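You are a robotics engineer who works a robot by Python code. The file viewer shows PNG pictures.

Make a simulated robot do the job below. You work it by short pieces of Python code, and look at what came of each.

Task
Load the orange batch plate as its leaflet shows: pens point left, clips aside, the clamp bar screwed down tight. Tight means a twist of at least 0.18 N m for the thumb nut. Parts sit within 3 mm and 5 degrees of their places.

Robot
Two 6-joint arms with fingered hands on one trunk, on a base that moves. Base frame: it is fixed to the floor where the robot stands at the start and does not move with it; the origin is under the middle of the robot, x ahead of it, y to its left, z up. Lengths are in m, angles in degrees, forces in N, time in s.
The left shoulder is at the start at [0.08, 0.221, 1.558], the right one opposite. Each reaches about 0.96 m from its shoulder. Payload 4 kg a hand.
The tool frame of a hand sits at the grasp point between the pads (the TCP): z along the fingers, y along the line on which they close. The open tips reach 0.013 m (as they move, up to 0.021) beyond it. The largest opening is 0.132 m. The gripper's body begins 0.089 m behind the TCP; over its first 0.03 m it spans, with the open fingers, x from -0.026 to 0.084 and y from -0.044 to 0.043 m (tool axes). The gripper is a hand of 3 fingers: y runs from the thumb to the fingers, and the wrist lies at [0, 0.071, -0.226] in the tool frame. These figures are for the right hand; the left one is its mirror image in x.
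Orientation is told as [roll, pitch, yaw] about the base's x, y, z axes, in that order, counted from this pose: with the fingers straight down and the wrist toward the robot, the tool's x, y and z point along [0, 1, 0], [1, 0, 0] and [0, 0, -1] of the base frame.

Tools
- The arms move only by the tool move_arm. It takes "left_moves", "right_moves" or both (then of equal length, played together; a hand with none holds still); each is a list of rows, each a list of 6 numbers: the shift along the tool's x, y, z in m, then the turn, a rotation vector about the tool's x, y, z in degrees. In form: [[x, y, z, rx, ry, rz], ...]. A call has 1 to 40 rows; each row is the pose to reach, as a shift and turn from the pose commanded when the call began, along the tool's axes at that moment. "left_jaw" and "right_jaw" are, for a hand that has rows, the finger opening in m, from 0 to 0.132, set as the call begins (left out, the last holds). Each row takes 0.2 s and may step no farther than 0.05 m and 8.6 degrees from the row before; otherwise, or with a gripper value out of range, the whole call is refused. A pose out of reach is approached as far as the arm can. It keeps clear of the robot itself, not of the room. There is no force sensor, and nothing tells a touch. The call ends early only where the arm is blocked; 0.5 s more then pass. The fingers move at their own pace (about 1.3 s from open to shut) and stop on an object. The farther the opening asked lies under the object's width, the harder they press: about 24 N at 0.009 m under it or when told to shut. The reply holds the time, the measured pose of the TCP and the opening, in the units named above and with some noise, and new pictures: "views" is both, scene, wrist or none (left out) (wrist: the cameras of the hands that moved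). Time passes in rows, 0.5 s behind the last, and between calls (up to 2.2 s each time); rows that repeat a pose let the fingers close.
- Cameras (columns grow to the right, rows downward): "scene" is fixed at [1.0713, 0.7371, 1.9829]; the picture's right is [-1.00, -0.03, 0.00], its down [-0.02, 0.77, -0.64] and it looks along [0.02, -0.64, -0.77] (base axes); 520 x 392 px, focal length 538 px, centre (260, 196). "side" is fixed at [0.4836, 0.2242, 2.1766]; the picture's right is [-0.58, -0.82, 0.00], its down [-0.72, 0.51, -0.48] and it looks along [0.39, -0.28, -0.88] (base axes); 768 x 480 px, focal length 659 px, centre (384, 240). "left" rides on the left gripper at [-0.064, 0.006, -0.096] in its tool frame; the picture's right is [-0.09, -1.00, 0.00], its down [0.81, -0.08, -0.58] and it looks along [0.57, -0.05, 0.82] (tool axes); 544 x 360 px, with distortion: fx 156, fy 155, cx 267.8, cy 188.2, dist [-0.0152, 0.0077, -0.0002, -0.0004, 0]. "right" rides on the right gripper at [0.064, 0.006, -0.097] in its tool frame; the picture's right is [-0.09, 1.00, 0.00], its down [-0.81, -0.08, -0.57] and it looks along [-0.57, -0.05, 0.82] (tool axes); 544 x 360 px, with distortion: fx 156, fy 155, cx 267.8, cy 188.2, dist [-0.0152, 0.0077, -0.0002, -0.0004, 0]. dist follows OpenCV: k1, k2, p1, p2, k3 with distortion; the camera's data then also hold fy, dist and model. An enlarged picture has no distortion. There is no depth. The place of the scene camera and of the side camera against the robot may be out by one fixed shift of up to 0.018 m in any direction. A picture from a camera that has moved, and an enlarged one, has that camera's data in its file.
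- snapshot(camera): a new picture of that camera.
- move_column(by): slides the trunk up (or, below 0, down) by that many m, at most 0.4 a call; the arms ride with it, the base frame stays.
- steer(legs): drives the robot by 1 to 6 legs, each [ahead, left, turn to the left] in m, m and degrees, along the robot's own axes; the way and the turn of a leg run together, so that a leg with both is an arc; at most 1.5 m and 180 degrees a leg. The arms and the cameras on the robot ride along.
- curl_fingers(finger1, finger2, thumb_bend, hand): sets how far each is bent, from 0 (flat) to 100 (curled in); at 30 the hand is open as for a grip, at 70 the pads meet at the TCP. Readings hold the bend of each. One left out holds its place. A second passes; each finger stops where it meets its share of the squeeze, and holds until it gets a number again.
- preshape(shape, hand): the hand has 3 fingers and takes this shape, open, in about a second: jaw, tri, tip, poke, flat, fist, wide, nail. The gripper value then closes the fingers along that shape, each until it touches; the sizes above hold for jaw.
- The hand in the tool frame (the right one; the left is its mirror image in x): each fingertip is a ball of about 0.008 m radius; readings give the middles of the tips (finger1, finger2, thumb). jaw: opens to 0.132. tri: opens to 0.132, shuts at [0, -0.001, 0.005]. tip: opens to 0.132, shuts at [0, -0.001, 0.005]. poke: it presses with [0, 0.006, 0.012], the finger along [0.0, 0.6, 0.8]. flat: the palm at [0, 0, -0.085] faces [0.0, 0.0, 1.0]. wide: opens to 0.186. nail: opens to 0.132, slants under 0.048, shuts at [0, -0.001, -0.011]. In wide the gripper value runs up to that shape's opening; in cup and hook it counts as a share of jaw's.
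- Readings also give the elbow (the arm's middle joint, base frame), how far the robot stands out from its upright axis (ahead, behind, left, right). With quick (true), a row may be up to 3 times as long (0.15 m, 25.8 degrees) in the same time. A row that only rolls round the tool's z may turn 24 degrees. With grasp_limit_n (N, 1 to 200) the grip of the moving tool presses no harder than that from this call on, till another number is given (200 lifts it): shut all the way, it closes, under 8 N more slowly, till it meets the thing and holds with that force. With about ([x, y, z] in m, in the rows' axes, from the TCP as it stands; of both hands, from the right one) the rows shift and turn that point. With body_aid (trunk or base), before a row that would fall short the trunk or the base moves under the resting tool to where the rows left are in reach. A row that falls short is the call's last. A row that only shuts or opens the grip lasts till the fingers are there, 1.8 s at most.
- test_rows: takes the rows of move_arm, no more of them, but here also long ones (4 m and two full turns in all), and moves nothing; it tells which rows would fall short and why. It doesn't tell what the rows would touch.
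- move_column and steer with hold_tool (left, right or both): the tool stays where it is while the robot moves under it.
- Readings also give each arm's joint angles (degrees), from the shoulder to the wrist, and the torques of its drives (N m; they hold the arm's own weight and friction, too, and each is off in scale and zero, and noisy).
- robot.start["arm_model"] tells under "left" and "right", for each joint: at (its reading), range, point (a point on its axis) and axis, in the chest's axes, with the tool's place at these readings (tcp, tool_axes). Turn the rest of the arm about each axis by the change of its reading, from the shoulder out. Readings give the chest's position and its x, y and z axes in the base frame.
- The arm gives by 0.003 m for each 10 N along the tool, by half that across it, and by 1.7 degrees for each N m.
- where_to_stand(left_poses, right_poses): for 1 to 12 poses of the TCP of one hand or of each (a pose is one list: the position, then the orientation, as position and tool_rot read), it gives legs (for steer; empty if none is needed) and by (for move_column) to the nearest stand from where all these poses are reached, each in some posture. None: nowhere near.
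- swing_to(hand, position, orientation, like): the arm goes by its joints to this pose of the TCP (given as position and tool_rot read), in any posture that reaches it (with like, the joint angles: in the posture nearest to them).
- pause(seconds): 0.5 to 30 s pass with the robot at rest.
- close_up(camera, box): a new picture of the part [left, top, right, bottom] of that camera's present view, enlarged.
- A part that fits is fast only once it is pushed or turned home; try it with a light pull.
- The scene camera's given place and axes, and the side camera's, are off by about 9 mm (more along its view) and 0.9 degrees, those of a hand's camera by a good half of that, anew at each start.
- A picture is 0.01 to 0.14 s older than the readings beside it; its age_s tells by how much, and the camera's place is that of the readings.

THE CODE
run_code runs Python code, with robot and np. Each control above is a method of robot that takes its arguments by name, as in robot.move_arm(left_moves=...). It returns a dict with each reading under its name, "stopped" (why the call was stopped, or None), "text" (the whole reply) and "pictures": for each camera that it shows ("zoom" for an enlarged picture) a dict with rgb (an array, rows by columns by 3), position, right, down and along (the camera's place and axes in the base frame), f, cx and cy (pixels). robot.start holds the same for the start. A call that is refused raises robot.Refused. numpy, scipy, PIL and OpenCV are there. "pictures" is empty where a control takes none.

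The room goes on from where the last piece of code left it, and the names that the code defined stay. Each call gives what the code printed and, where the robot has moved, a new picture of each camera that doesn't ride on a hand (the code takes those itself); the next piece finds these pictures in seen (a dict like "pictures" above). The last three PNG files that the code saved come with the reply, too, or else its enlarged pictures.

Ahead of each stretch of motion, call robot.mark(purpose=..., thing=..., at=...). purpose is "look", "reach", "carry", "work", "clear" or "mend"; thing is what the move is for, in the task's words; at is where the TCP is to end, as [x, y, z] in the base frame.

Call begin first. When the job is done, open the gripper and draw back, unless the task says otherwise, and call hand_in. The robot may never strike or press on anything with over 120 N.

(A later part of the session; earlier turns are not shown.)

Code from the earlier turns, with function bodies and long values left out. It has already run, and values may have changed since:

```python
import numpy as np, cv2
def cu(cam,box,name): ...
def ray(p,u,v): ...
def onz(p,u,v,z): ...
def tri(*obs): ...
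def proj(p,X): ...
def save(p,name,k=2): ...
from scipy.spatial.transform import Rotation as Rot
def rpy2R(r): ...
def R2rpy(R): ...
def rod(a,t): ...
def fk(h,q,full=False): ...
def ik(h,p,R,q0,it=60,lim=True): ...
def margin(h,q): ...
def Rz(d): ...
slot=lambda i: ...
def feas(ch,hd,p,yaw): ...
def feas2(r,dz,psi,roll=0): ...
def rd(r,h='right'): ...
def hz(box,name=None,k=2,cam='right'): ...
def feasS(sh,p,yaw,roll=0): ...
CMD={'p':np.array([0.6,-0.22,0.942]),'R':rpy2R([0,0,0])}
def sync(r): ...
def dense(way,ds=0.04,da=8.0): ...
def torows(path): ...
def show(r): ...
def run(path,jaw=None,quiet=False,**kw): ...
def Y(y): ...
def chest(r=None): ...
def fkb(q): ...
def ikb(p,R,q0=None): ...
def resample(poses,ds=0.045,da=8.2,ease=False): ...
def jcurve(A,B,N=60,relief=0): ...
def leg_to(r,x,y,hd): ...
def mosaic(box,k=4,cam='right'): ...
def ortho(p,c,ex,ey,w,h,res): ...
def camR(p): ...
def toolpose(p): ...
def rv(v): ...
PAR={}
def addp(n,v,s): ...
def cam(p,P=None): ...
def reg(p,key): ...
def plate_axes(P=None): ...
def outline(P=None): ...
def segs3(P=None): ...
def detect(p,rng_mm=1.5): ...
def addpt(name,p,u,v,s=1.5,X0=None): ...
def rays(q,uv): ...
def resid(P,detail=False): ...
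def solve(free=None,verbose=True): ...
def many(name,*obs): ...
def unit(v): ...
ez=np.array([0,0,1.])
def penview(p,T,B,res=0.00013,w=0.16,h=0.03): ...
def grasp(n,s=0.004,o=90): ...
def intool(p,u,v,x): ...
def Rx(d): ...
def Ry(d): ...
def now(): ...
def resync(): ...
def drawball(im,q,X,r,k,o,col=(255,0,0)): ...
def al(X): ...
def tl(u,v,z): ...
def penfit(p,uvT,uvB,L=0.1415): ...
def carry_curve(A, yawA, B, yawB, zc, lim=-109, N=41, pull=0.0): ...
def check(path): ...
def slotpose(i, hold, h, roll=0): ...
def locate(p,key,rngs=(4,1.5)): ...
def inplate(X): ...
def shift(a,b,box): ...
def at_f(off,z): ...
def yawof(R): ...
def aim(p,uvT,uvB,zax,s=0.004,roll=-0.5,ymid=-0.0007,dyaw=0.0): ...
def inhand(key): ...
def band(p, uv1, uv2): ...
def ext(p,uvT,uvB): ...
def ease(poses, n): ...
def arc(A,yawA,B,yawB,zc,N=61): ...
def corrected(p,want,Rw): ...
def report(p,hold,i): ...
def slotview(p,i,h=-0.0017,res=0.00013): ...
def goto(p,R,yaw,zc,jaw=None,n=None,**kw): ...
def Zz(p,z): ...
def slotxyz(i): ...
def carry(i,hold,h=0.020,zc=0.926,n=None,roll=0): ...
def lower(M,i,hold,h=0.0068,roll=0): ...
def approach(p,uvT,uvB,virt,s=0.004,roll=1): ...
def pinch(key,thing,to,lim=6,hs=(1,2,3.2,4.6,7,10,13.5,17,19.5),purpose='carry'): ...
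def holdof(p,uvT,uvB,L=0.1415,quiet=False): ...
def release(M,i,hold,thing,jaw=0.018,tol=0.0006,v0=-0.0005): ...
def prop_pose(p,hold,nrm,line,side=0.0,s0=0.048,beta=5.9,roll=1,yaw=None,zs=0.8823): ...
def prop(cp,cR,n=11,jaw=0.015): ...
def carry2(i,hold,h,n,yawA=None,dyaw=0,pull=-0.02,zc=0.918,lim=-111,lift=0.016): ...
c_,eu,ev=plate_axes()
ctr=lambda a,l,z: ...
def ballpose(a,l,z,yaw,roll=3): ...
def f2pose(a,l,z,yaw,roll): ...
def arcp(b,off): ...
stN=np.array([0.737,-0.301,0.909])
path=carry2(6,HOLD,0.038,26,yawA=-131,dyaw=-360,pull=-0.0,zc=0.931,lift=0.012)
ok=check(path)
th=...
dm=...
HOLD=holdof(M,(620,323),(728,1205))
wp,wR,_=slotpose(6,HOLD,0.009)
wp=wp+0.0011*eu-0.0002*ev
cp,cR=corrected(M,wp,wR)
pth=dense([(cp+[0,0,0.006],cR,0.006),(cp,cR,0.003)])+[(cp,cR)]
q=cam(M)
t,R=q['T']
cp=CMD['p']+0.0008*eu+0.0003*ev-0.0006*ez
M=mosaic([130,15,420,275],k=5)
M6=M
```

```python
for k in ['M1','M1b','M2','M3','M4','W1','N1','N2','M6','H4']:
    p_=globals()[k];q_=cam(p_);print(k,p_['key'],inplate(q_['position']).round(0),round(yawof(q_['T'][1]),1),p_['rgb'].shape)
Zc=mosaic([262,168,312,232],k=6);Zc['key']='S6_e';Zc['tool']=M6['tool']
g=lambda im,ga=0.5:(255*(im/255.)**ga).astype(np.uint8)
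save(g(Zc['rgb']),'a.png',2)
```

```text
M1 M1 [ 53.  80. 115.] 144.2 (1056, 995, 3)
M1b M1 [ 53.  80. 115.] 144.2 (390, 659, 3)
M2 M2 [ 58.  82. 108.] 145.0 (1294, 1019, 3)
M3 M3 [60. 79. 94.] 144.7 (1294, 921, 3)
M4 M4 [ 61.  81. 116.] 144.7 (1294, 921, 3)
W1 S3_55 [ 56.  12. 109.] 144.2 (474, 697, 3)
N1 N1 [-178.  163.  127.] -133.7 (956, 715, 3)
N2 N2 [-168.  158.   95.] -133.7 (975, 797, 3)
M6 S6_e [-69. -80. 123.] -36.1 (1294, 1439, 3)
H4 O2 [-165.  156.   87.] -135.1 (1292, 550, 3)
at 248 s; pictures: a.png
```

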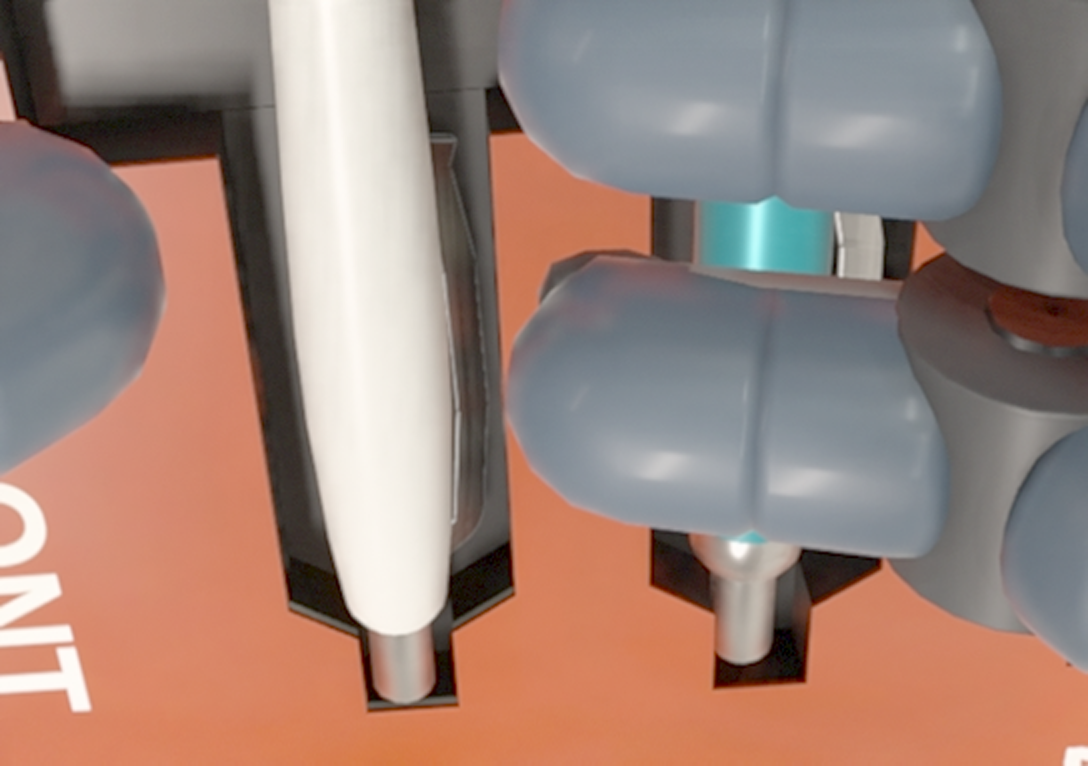

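```python
c_,eu,ev=plate_axes();PIT=PAR['shape'][0]
def platept(u,v,h):return c_+eu*u*1e-3+ev*v*1e-3+ez*h*1e-3
vs=lambda i:(3.5-i)*PIT*1e3
th_=np.array([0,-0.054,0.011]);yS=np.degrees(PAR['plate'][3])+90;RS=Y(yS)@Rx(-10)
G=platept(-28,vs(6)+2,5.8+8+9)-RS@th_;print(G,ikb(G,RS))
A_=(CMD['p']+[0,0,0.018],CMD['R'])
cv_,ls=carry_curve(A_,yawof(CMD['R']),(G+[0,0,0.012],RS),yS,0.946,lim=-112,pull=0);print(ls.round(0))
path=ease([(CMD['p'],CMD['R'])]+cv_+[(G,RS)],15)
tips=np.array([[0.012,0.053,0.012],[-0.012,0.053,0.012],[0,-0.054,0.012]])
print(np.array([[np.linalg.norm(p+R@x-stN) for x in tips] for p,R in path]).min(1).round(3))
print(np.array([[(p+R@x)[2]-0.008 for x in tips] for p,R in path]).min(1).round(3))
P_=[(CMD['p'],CMD['R'])]+path
print(max(np.degrees(Rot.from_matrix(a[1].T@b[1]).magnitude()) for a,b in zip(P_[:-1],P_[1:])))
ok=check(path)
```

```text
[ 0.7916 -0.2924  0.9269] (array([  40.278 ,    3.4116,    0.    ,   94.8378,  -19.5278,  -75.2902, -138.7168]), np.float64(1.3799387889007953e-09))
[0. 1. 2. 3. 2. 1. 1. 0. 0. 0. 0. 0. 0. 0. 0. 0. 0. 0. 0. 0. 0. 0. 0. 0. 0. 0. 0. 0. 0. 0. 0. 0. 0. 0. 0. 0. 0. 0. 0. 0. 0.]
[0.036 0.039 0.042 0.044 0.044 0.043 0.041 0.038 0.036 0.034 0.035 0.037 0.04  0.042 0.041]
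[0.9   0.913 0.917 0.92  0.921 0.922 0.922 0.921 0.92  0.918 0.917 0.915 0.912 0.906 0.898]
8.152450920862682
15 rows; min [  39.    3.    0.   65.  -37. -114. -139.    0.] max [ 42.  23.   0.  97. -19. -75. -57.   0.]
every row is in reach
at 248 s; pictures: scene, side
```

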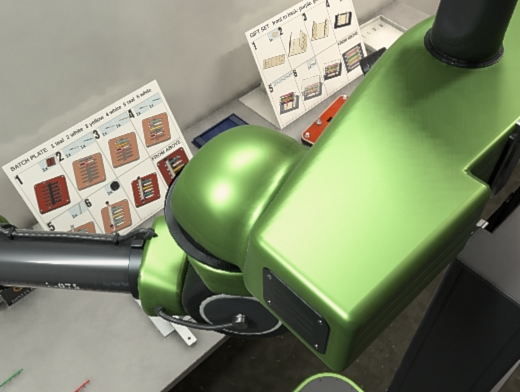

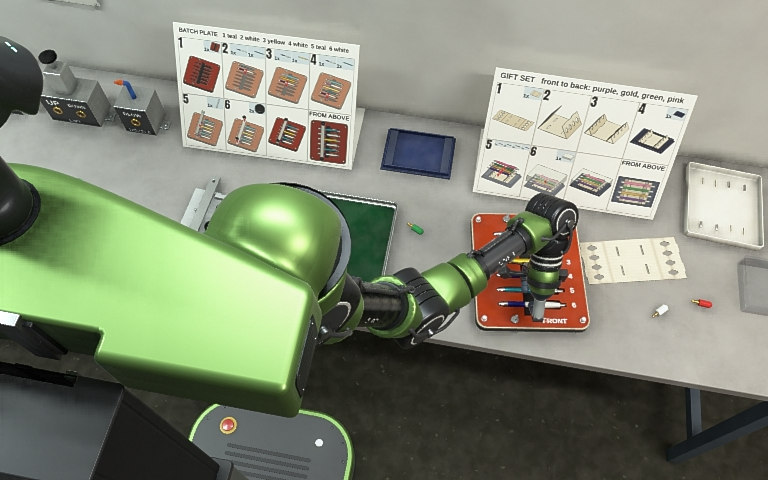

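```python
robot.mark(purpose='reach',thing='white pen',at=[float(x) for x in G-[0,0,0.009]])
r=run(path,jaw=0.09)
K6=mosaic([60,60,330,290],k=5);locate(K6,'K6');save(K6,'a.png',1)
```

```text
t 251.9 stop None pos [0.7913, -0.2933, 0.9282] rot [0.3, -9.8, 54.5] w 0.0892 
  q [40.7, 3.5, 0.0, 94.9, -19.4, -75.1, -139.4] tau [-0.51, 10.69, -0.06, 8.85, -0.22, 0.16, -0.09] chest [0.882, 0.3479, 1.5224] 
  tips [[0.0126, 0.0528, 0.0049], [-0.0115, 0.0533, 0.005], [-0.0005, -0.0541, 0.0039]] [43.0, 43.0, 43.0]
  err mm [-0.2621 -0.8539  1.3168] deg [0.0091 0.3567 0.1588]
K6 edges 83 rms px 0.41 corr [ 1.52  0.54  0.39 -1.07  3.48  1.4 ]
at 252 s; pictures: scene, side, a.png
```

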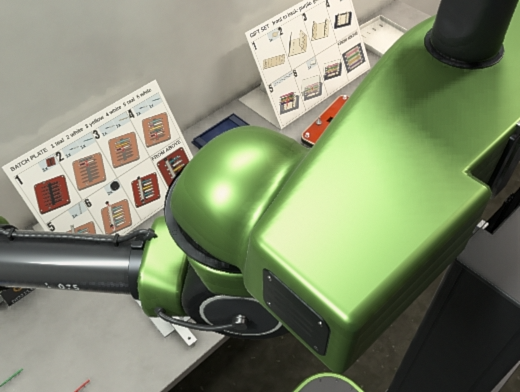

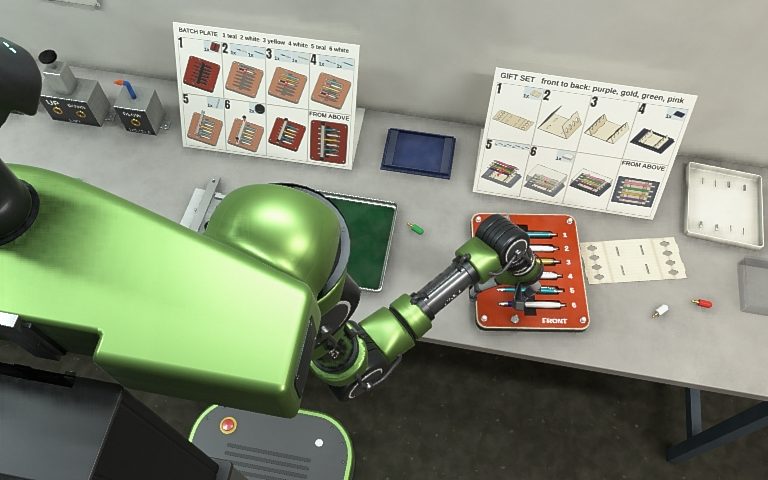

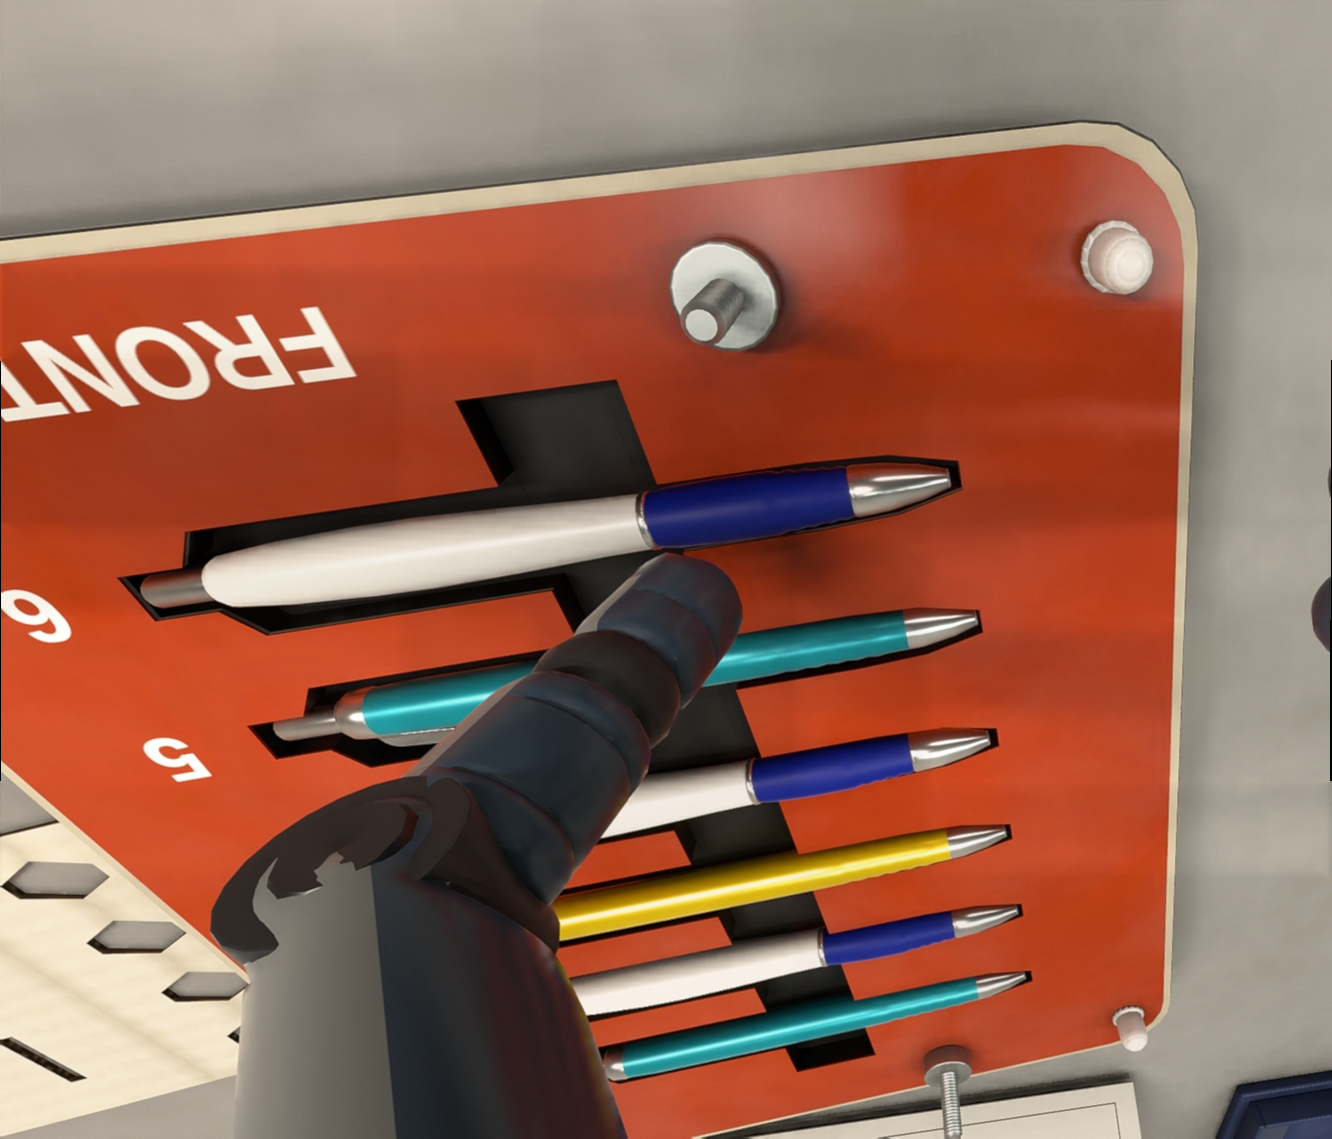

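```python
TH=np.array([0,-0.0541,0.0041])
q=cam(K6);t,R=q['T'];X=t+R@TH;print('thumb',inplate(X).round(1),proj(q,X),vs(6))
def thumbcmd(K,u,v,h):
    t,R=cam(K)['T'];return K['cmd'][0]+platept(u,v,h)-(t+R@TH),K['cmd'][1]
K6['cmd']=(CMD['p'].copy(),CMD['R'].copy())
def stroke(K,i,top,d,v0=0.0,u=-28,press=1.3,up=4,thing='pen'):
    vc=vs(i)+v0;a=vc+d*0.42;hb=top+8-press
    P=[thumbcmd(K,u,a,h) for h in np.arange(hb+up+4,min(inplate(cam(K)['T'][0]+cam(K)['T'][1]@TH)[2],hb+20)-3,6)[::-1]]
    P+=[thumbcmd(K,u,a,hb+3),thumbcmd(K,u,a,hb+0.8),thumbcmd(K,u,a,hb)]
    P+=[thumbcmd(K,u,a-d*f,hb) for f in (0.25,0.5,0.75,1,1)]
    P+=[thumbcmd(K,u,a-d,hb+h) for h in (0.8,2,press+up)]
    robot.mark(purpose='work',thing=thing,at=[float(x) for x in P[-1][0]])
    return run(P)
def kview(key,box=[60,60,330,290],k=5):
    K=mosaic(box,k=k);locate(K,key);K['cmd']=(CMD['p'].copy(),CMD['R'].copy());t,R=cam(K)['T'];print('thumb',inplate(t+R@TH).round(1));return K
r=stroke(K6,6,5.8,4.5,thing='white pen')
K6b=kview('K6b');save(K6b,'a.png',1)
save(np.vstack([g(slotview(k_,6,h=-0.0007),0.6) for k_ in (K6,K6b)]),'b.png',1)
```

```text
thumb [-26.  -81.7  30.1] [685.2201 610.2892] -84.8739499140612
t 255.4 stop None pos [0.7886, -0.2864, 0.9151] rot [0.3, -9.8, 54.5] w 0.0888 
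  q [41.0, 2.5, 0.0, 94.0, -19.4, -73.3, -139.1] tau [-0.5, 11.19, -0.33, 8.31, -0.21, 0.0, -0.09] chest [0.882, 0.348, 1.5224] 
  tips [[0.0126, 0.0528, 0.0049], [-0.0115, 0.0533, 0.005], [-0.0005, -0.0541, 0.0039]] [43.0, 43.0, 44.0]
  err mm [0.5701 1.0647 0.5052] deg [0.0091 0.3567 0.1588]
K6b edges 61 rms px 0.2 corr [ 1.59 -0.92  1.1  -0.18  2.48 -0.51]
thumb [-29.1 -87.6  18.3]
at 255 s; pictures: scene, side, a.png, b.png
```

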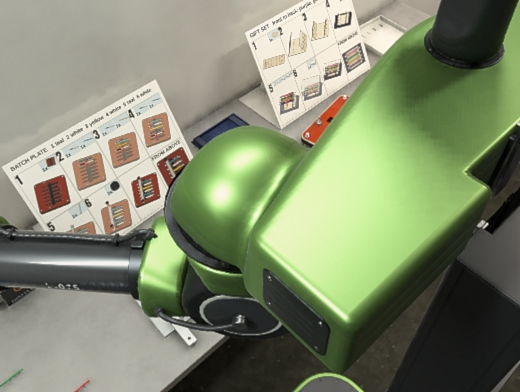

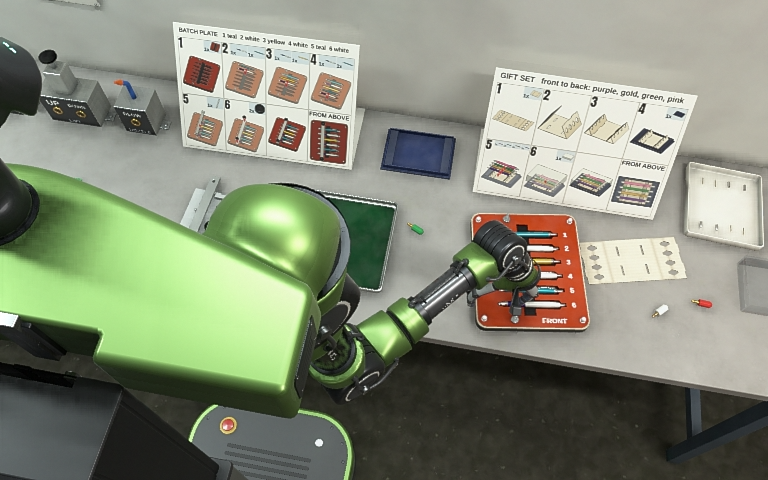

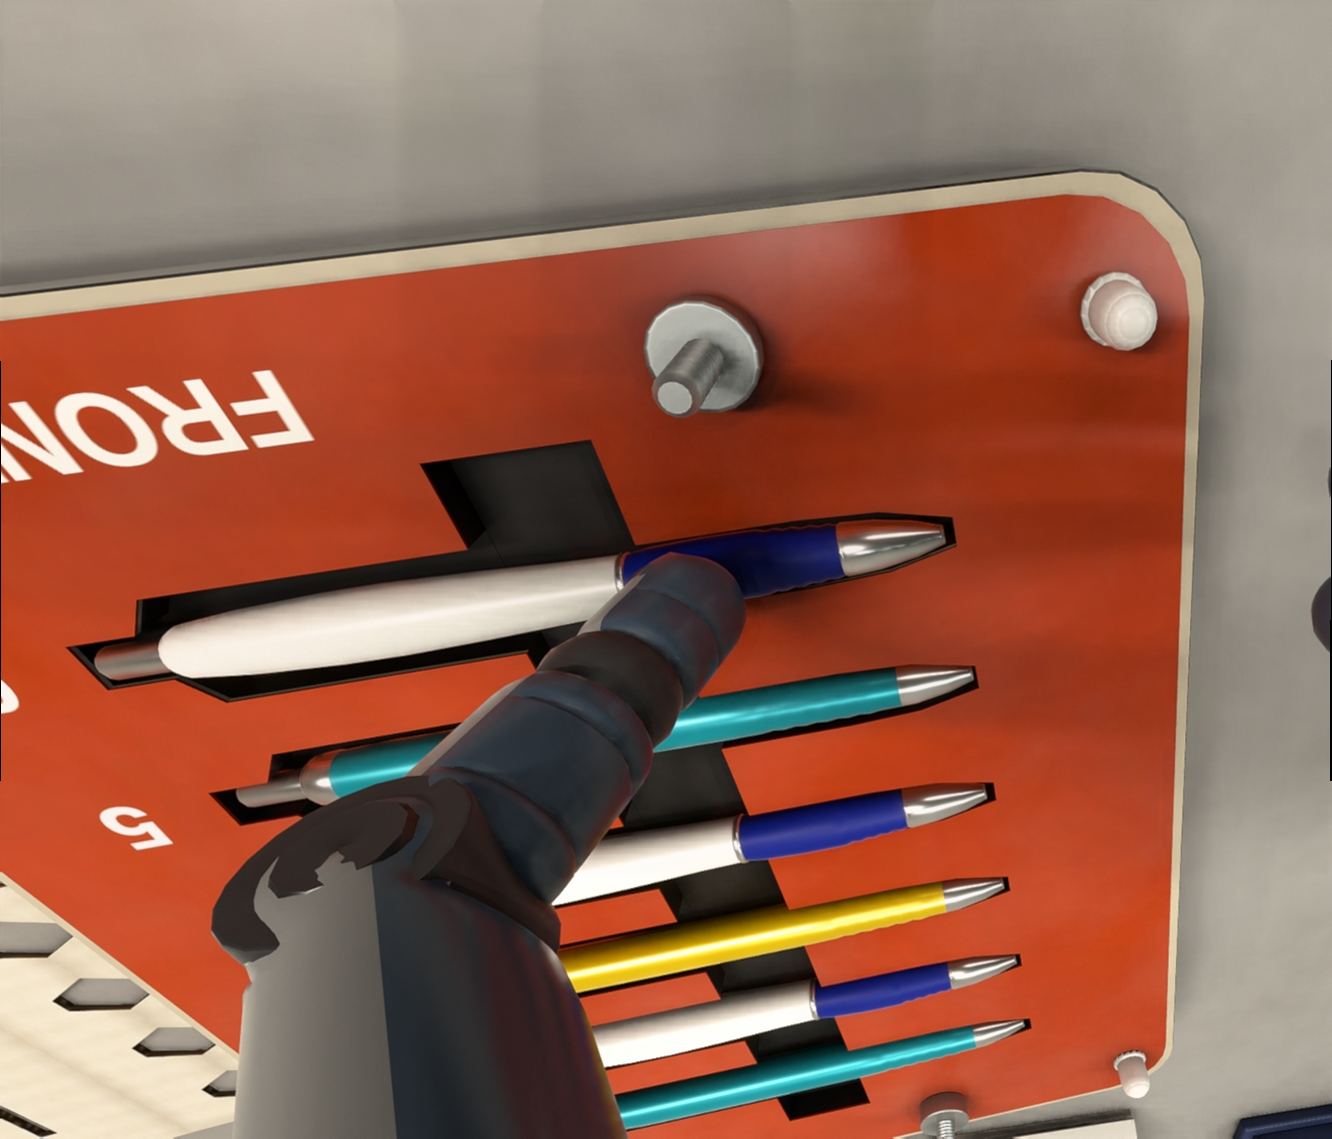

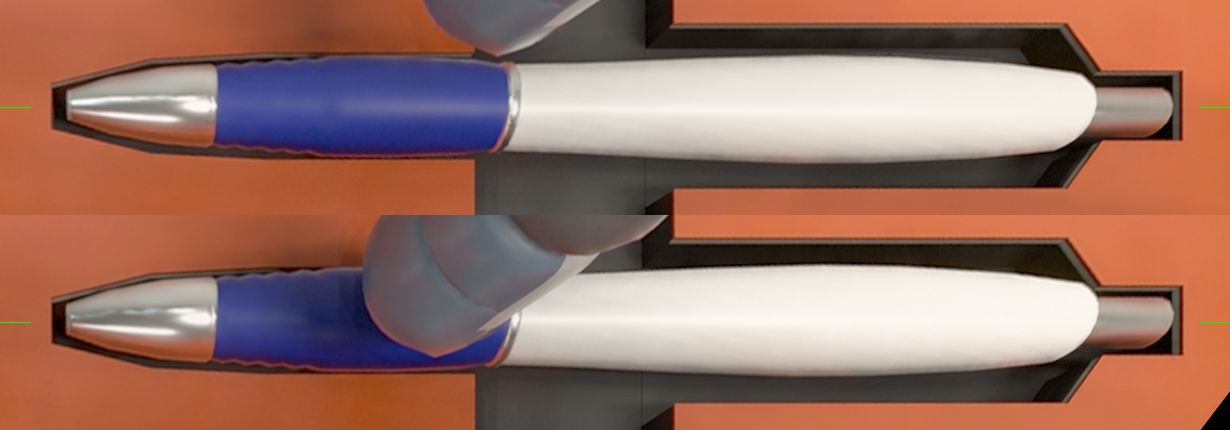

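```python
def avg(n=6):
    Rr=[robot.snapshot(camera='side') for _ in range(n)]
    if 'right_joint torques' not in Rr[0]: return None
    return np.mean([x['right_joint torques'] for x in Rr],0).round(2),np.mean([x['right_fingertips'][2] for x in Rr],0).round(4)
print(avg())
a=vs(6)+2.0
P=[thumbcmd(K6b,-28,a,16),thumbcmd(K6b,-28,a,13),thumbcmd(K6b,-28,a,11.2)]
r=run(P);print(avg())
K6c=kview('K6c');save(K6c,'a.png',1)
```

```text
None
t 256.4 stop None pos [0.791, -0.2924, 0.9108] rot [0.2, -9.7, 54.6] w 0.0883 
  q [40.7, 3.3, 0.0, 92.2, -19.7, -72.4, -138.4] tau [-0.08, 9.61, -0.07, 7.92, -0.21, 0.03, -0.14] chest [0.8821, 0.3483, 1.5225] 
  tips [[0.0126, 0.0528, 0.0049], [-0.0115, 0.0533, 0.005], [-0.0005, -0.0541, 0.0039]] [43.0, 43.0, 44.0]
  err mm [-0.2575 -1.2878  3.3088] deg [-0.1298  0.3346  0.2414]
None
K6c edges 64 rms px 0.23 corr [ 1.49  0.21 -0.49  0.68  3.32  0.26]
thumb [-26.4 -82.2  13.9]
at 257 s; pictures: scene, side, a.png
```

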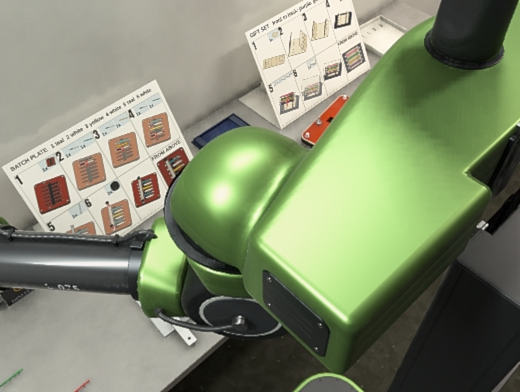

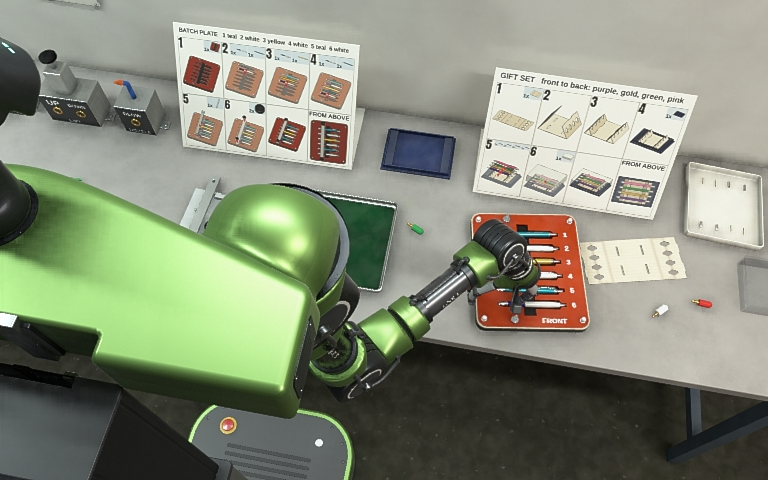

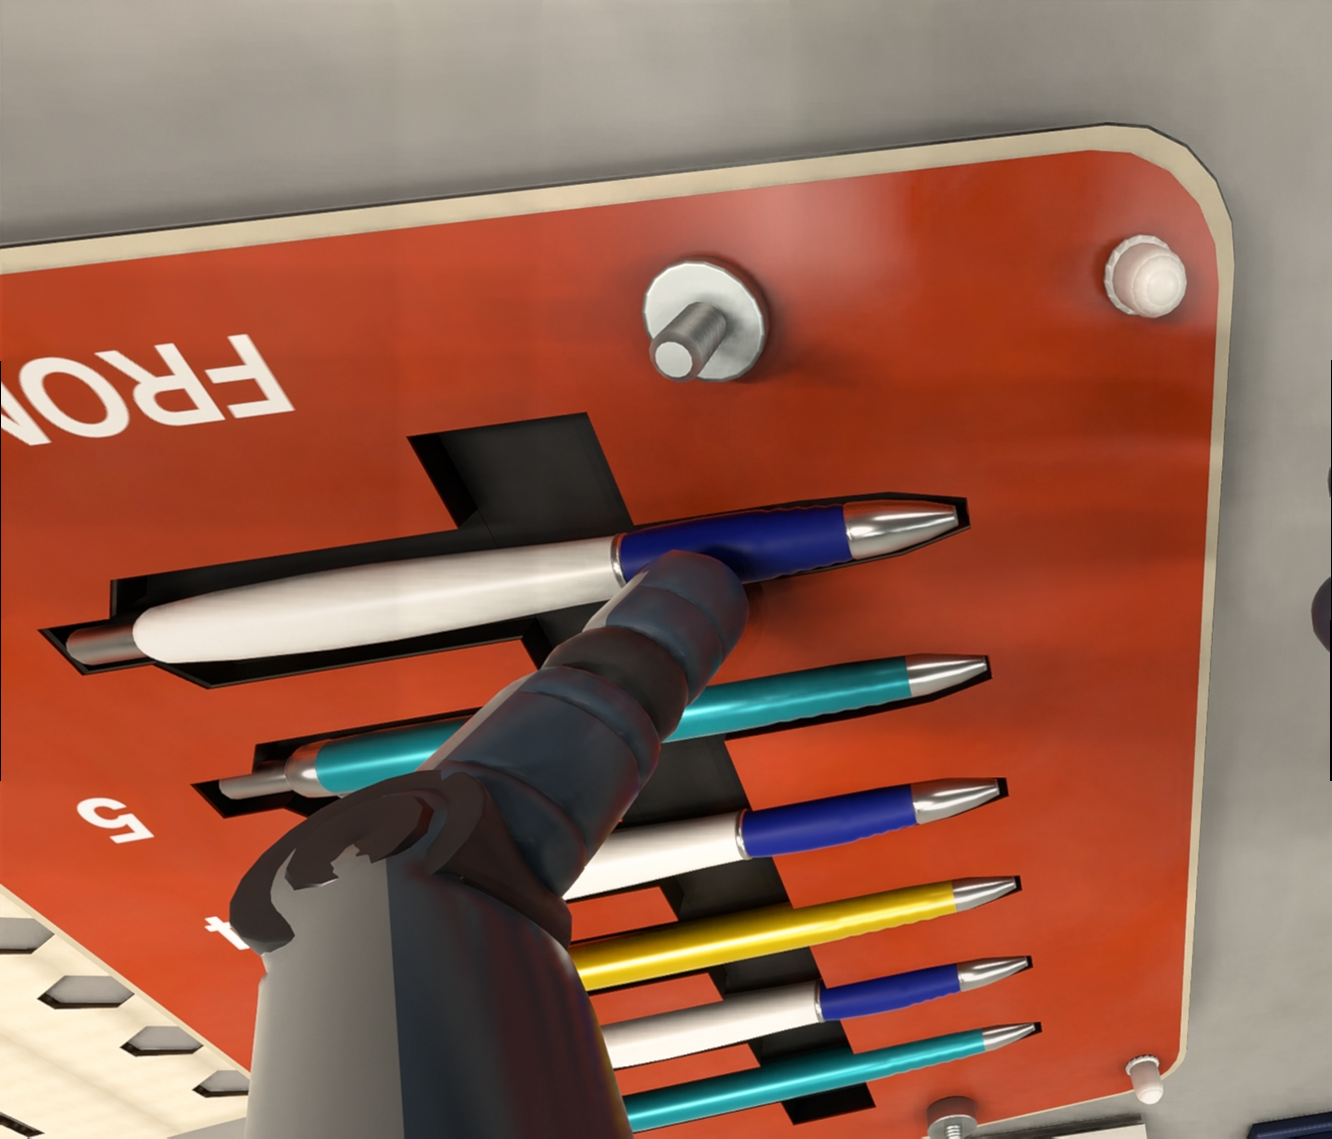

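```python
p0=CMD['p'].copy();Rc=CMD['R']
r=run([(p0-ev*0.0045*f,Rc) for f in (0.25,0.5,0.75,1,1)])
K6d=kview('K6d');save(K6d,'a.png',1)
save(np.vstack([g(slotview(k_,6,h=-0.0007),0.6) for k_ in (K6c,K6d)]),'b.png',1)
```

```text
t 258.3 stop None pos [0.7886, -0.2895, 0.9101] rot [0.2, -9.2, 54.7] w 0.0914 
  q [40.9, 2.5, 0.0, 93.0, -19.9, -72.0, -138.5] tau [-0.13, 7.46, -0.59, 6.52, -0.02, -0.35, -0.19] chest [0.8819, 0.3476, 1.5216] 
  tips [[0.0126, 0.0528, 0.0049], [-0.0115, 0.0533, 0.005], [-0.0001, -0.0551, 0.0037]] [43.0, 43.0, 42.0]
  err mm [ 1.0011 -1.0078  2.6088] deg [-0.5373  0.6247  0.3406]
K6d edges 58 rms px 0.41 corr [-0.15 -1.08 -0.03 -3.04  4.71  0.88]
thumb [-27.3 -86.   13.4]
at 260 s; pictures: scene, side, a.png, b.png
```

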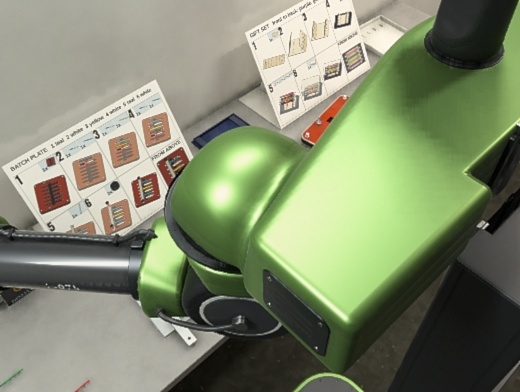

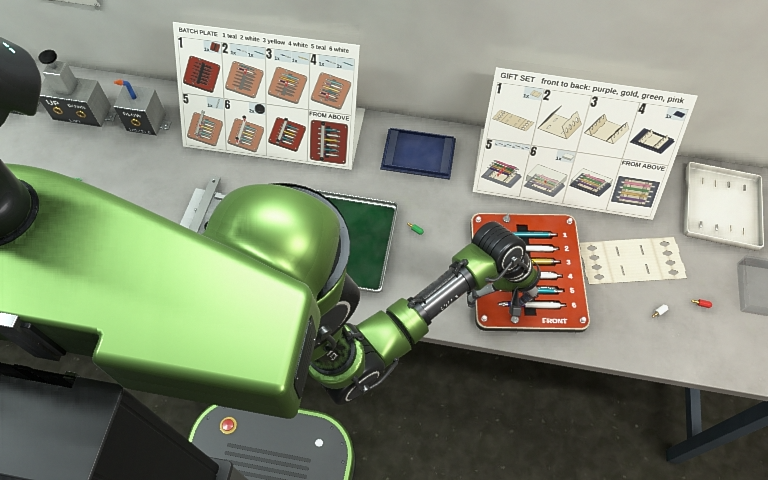

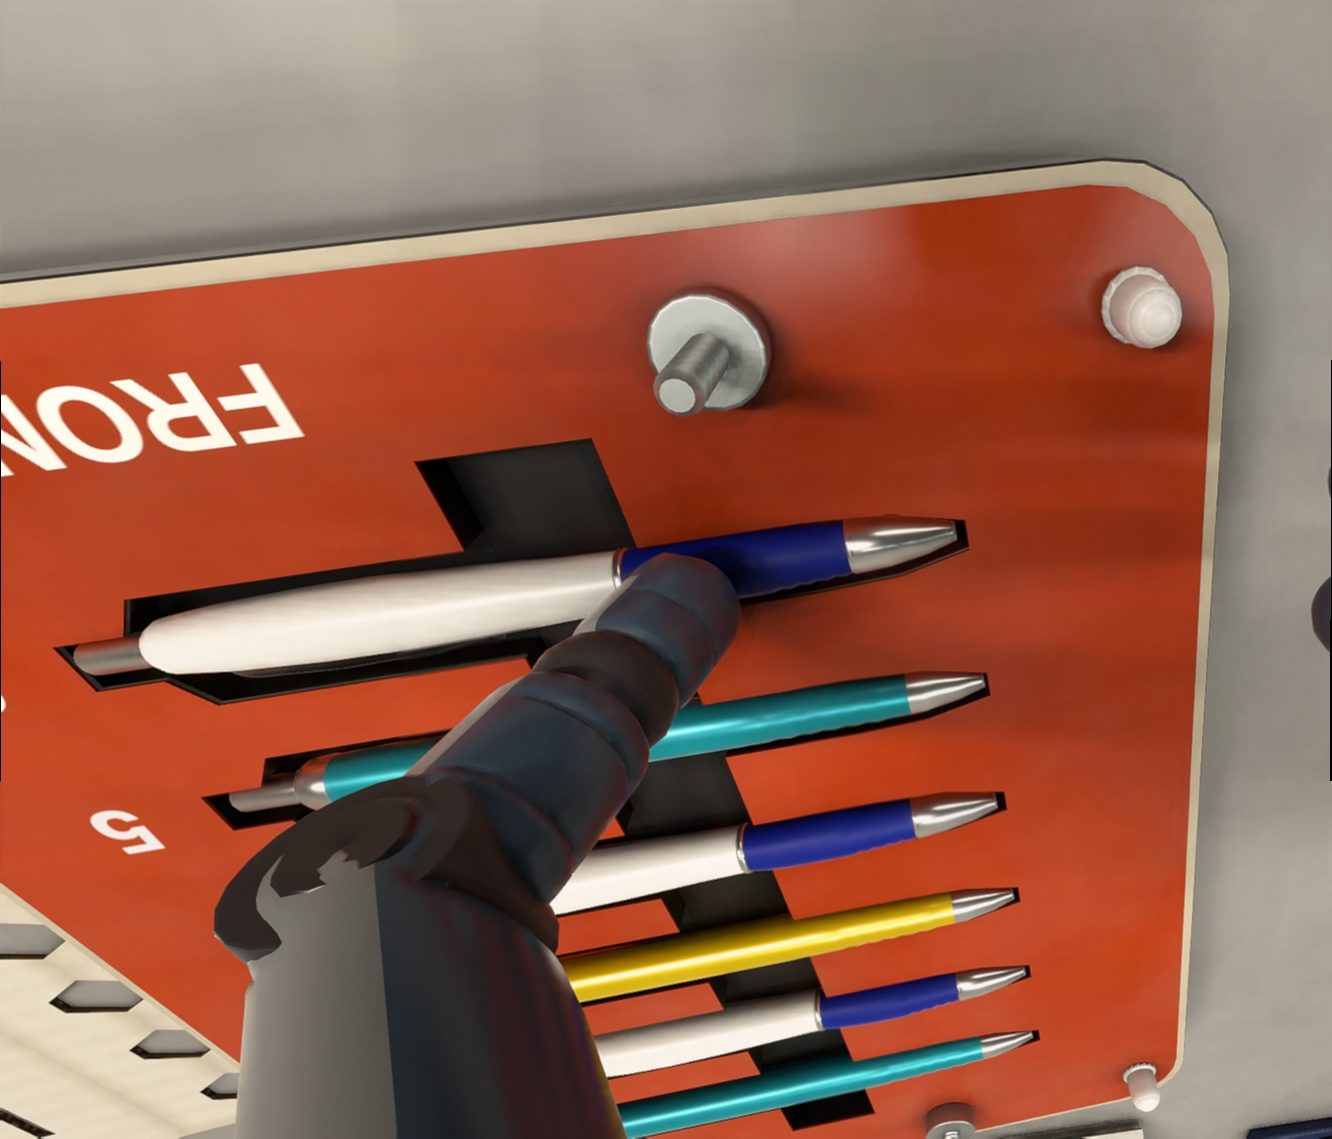

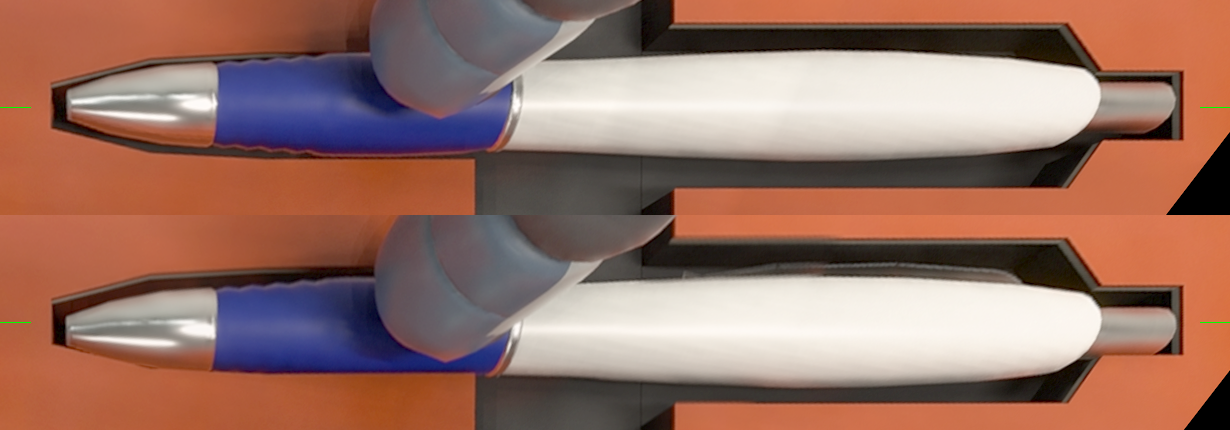

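```python
p0=CMD['p'].copy()
r=run([(p0-ev*0.003*f+ez*0.0006*min(1,2*f),Rc) for f in (0.33,0.67,1,1)])
K6e=kview('K6e',box=[60,100,270,260]);
save(np.vstack([g(slotview(k_,6,h=-0.0007),0.6) for k_ in (K6c,K6d,K6e)]),'b.png',1)
print(inplate(cam(K6e)['position']))
```

```text
t 261.9 stop None pos [0.7856, -0.2876, 0.911] rot [0.2, -9.4, 54.6] w 0.0904 
  q [41.3, 2.4, 0.0, 93.3, -19.6, -72.1, -139.1] tau [0.47, 8.03, -0.06, 7.19, -0.09, -0.21, -0.22] chest [0.8819, 0.3474, 1.5216] 
  tips [[0.0126, 0.0528, 0.0049], [-0.0115, 0.0533, 0.005], [-0.0001, -0.0541, 0.005]] [43.0, 43.0, 42.0]
  err mm [ 0.4402 -0.8545  2.9088] deg [-0.374   0.5089  0.2409]
K6e edges 50 rms px 0.5 corr [ 2.06 -0.36  0.56 -1.67  2.24  1.56]
thumb [-27.2 -89.1  14.1]
[ -68.2873 -149.1597  123.169 ]
at 262 s; pictures: scene, side, b.png
```

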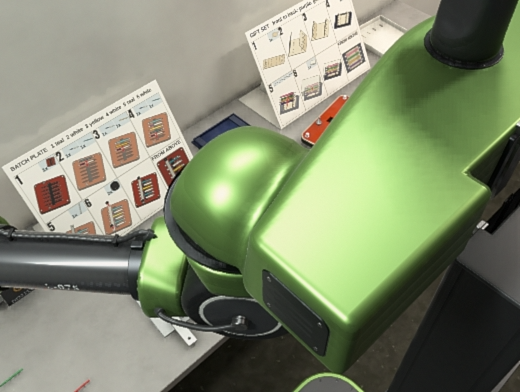

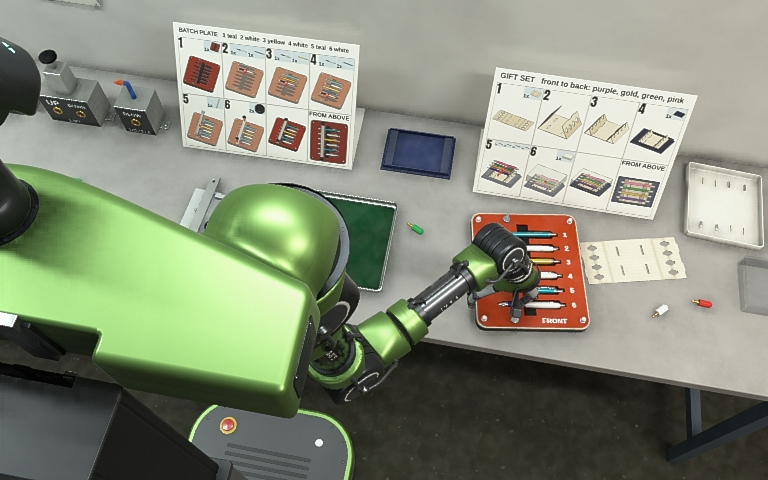

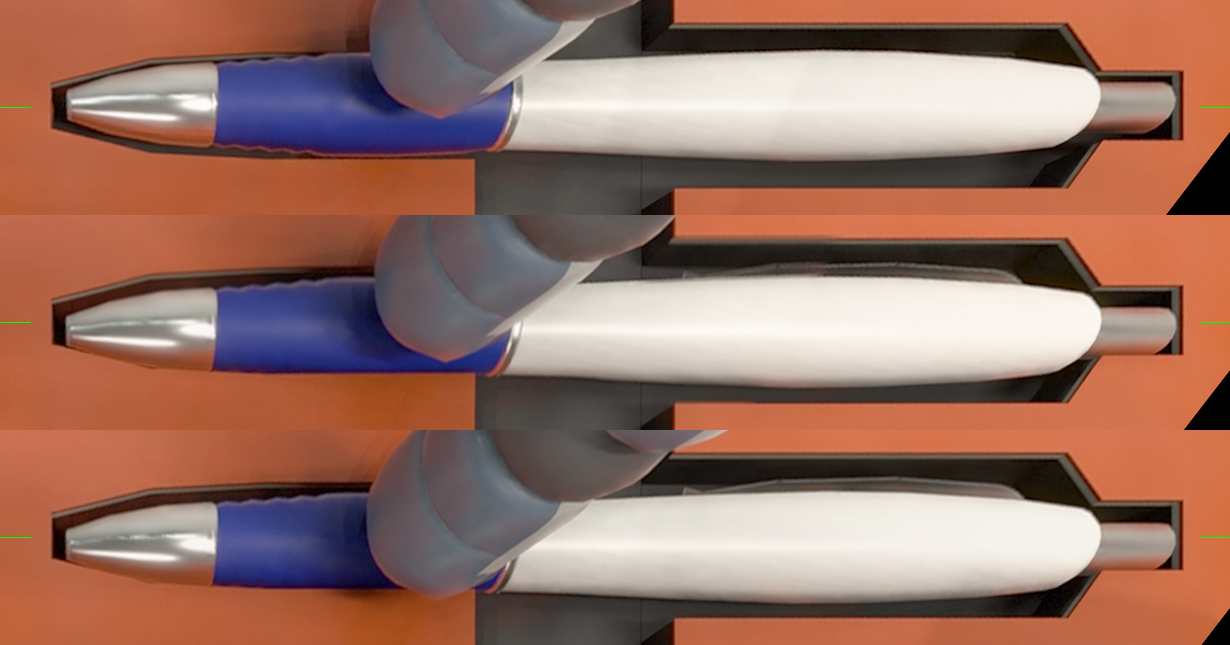

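```python
p0=CMD['p'].copy()
r=run([(p0+ez*0.003,Rc),(p0+ez*0.009,Rc)],quiet=True)
t,R=cam(K6e)['T'];OFFp=K6e['cmd'][0]-t+[0,0,0.002]
TH=np.array([0,-0.0747,0.0034]);RS=Y(yS)@Rx(3)
G=platept(-28,vs(6)+3.5,19.5)-RS@TH+OFFp
robot.mark(purpose='reach',thing='white pen',at=[float(x) for x in G])
path=dense([(G+[0,0,0.001],RS,0.009)],da=3.5)+[(G,RS)]
assert check(path)
r=run(path,jaw=0.132)
K6f=kview('K6f',box=[30,80,270,270]);save(K6f,'a.png',1)
save(np.vstack([g(slotview(k_,6,h=-0.0007),0.6) for k_ in (K6e,K6f)]),'b.png',1)
print(inplate(cam(K6f)['position']))
```

```text
5 rows; min [  32.   -4.    0.   95.  -34.  -71. -136.    0.] max [  39.    1.    0.   97.  -23.  -65. -125.    0.]
every row is in reach
t 265.4 stop None pos [0.8054, -0.2742, 0.9026] rot [0.2, 3.4, 54.6] w 0.1318 
  q [32.6, -4.9, 0.0, 97.8, -34.1, -65.0, -125.5] tau [-0.58, 7.91, -0.24, 8.76, -0.25, 0.21, -0.12] chest [0.8816, 0.348, 1.5218] 
  tips [[0.0115, 0.074, 0.0054], [-0.0119, 0.0738, 0.0059], [0.0, -0.0752, 0.0047]] [30.0, 30.0, 19.0]
  err mm [ 0.3541 -1.3679  0.4499] deg [-0.2097  0.3949  0.196 ]
K6f edges 49 rms px 0.22 corr [ 0.35 -0.74 -0.34  1.95  3.86 -1.69]
thumb [-27.3 -81.5  20.6]
[-112.2882 -141.2467  116.0619]
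at 265 s; pictures: scene, side, a.png, b.png
```

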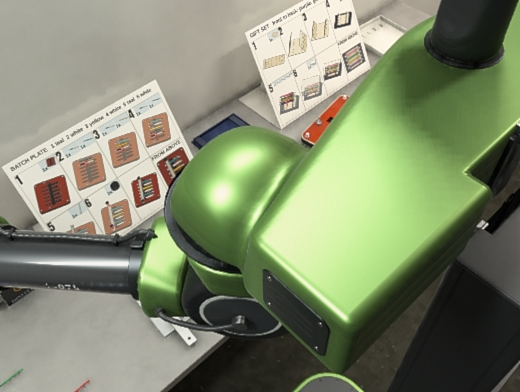

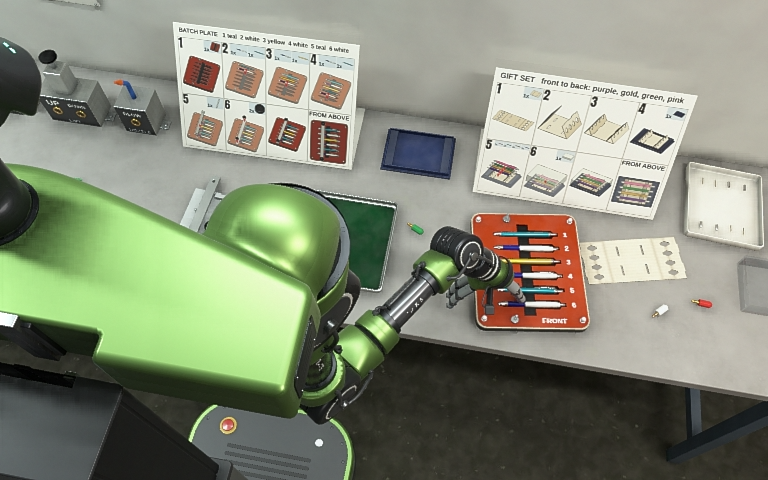

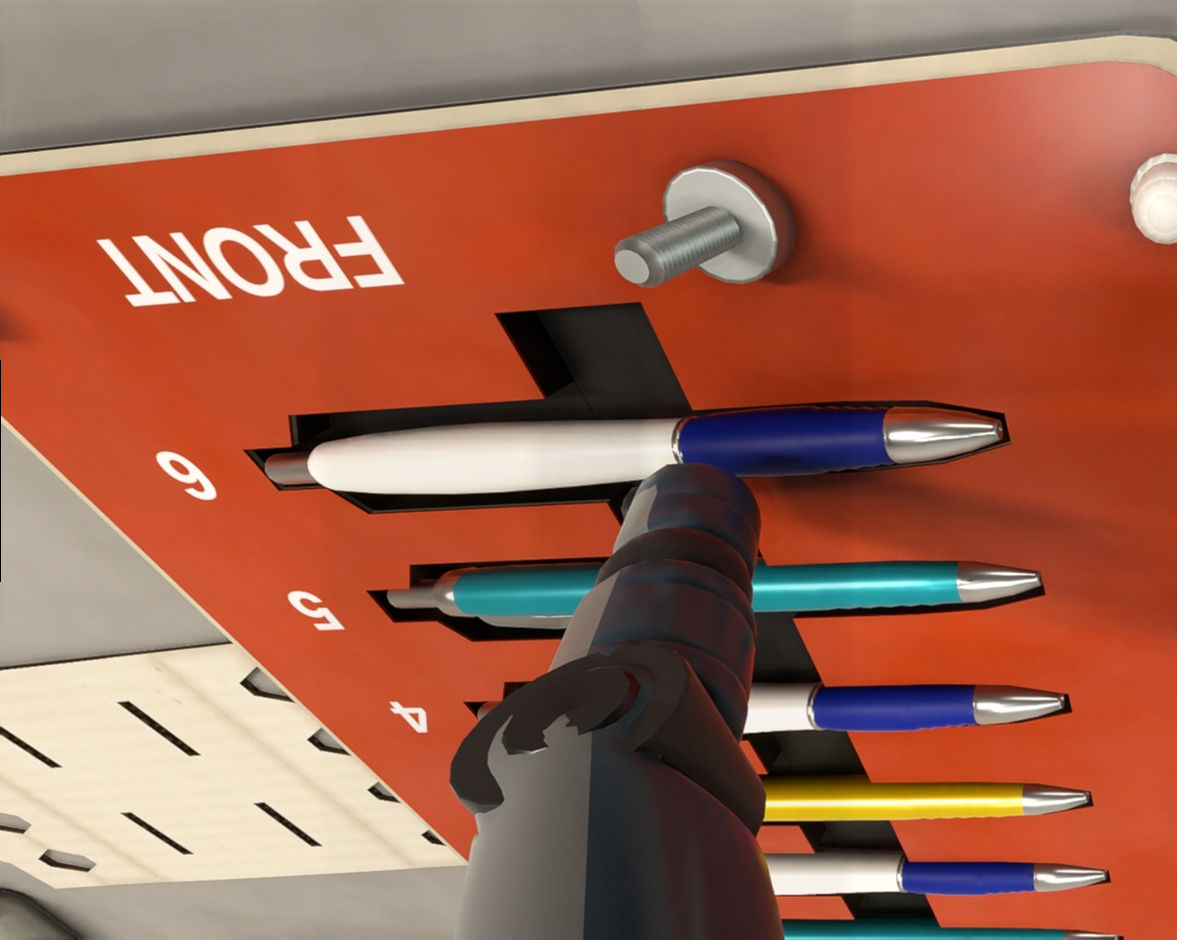

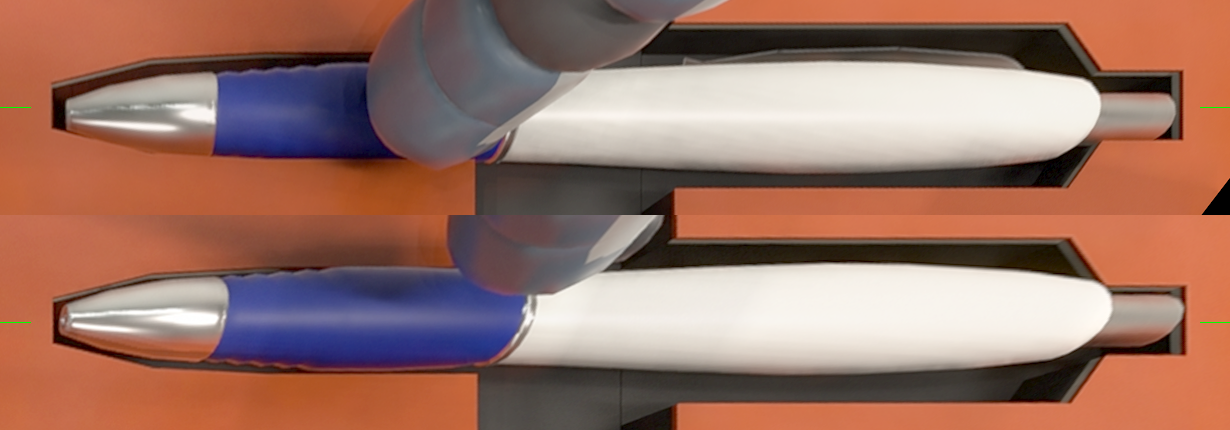

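```python
TH=np.array([0,-0.075,0.004])
def hprof(dv,ax,rr):return ax+np.sqrt(rr*rr-dv*dv)
def strokepath(K,i,ax,rr,vpen,vwall,s0,d,press=1.3,u=-28,step=1.3):
    # s0: start offset behind the slot's centre line; the pen rolls half the thumb's way till it meets the front wall
    P=[];h0=hprof(s0-vpen,ax,rr)
    for h in (h0+3,h0+0.5,h0-press):P.append(thumbcmd(K,u,vs(i)+s0,h))
    for x in np.linspace(0,d,int(np.ceil(d/step))+1)[1:]:
        vp=max(vwall,vpen-x/2);P.append(thumbcmd(K,u,vs(i)+s0-x,hprof(s0-x-vp,ax,rr)-press))
    return P+[P[-1]]
P=strokepath(K6f,6,-0.7,14.1,0.4,-1.1,5.5,7.5,press=1.4)
robot.mark(purpose='work',thing='white pen',at=[float(x) for x in P[-1][0]])
r=run(P)
K6g=kview('K6g',box=[30,80,270,270]);save(K6g,'a.png',1)
save(np.vstack([g(slotview(k_,6,h=-0.0007),0.6) for k_ in (K6f,K6g)]),'b.png',1)
print(inplate(cam(K6g)['position']))
```

```text
t 268.1 stop None pos [0.8024, -0.2698, 0.8952] rot [0.2, 3.4, 54.7] w 0.1318 
  q [33.1, -5.7, 0.0, 97.3, -34.4, -63.5, -125.0] tau [-0.5, 7.15, -0.14, 7.42, -0.32, -0.01, -0.14] chest [0.8822, 0.3471, 1.5227] 
  tips [[0.0115, 0.074, 0.0054], [-0.0119, 0.0738, 0.0059], [0.0, -0.0752, 0.0047]] [30.0, 30.0, 21.0]
  err mm [ 1.1035 -0.8889  1.0809] deg [-0.21    0.3947  0.296 ]
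K6g edges 46 rms px 0.4 corr [-0.18 -0.85 -0.41  0.12  2.91 -0.28]
thumb [-29.  -87.3  12.2]
[-114.5163 -147.248   107.8831]
at 268 s; pictures: scene, side, a.png, b.png
```

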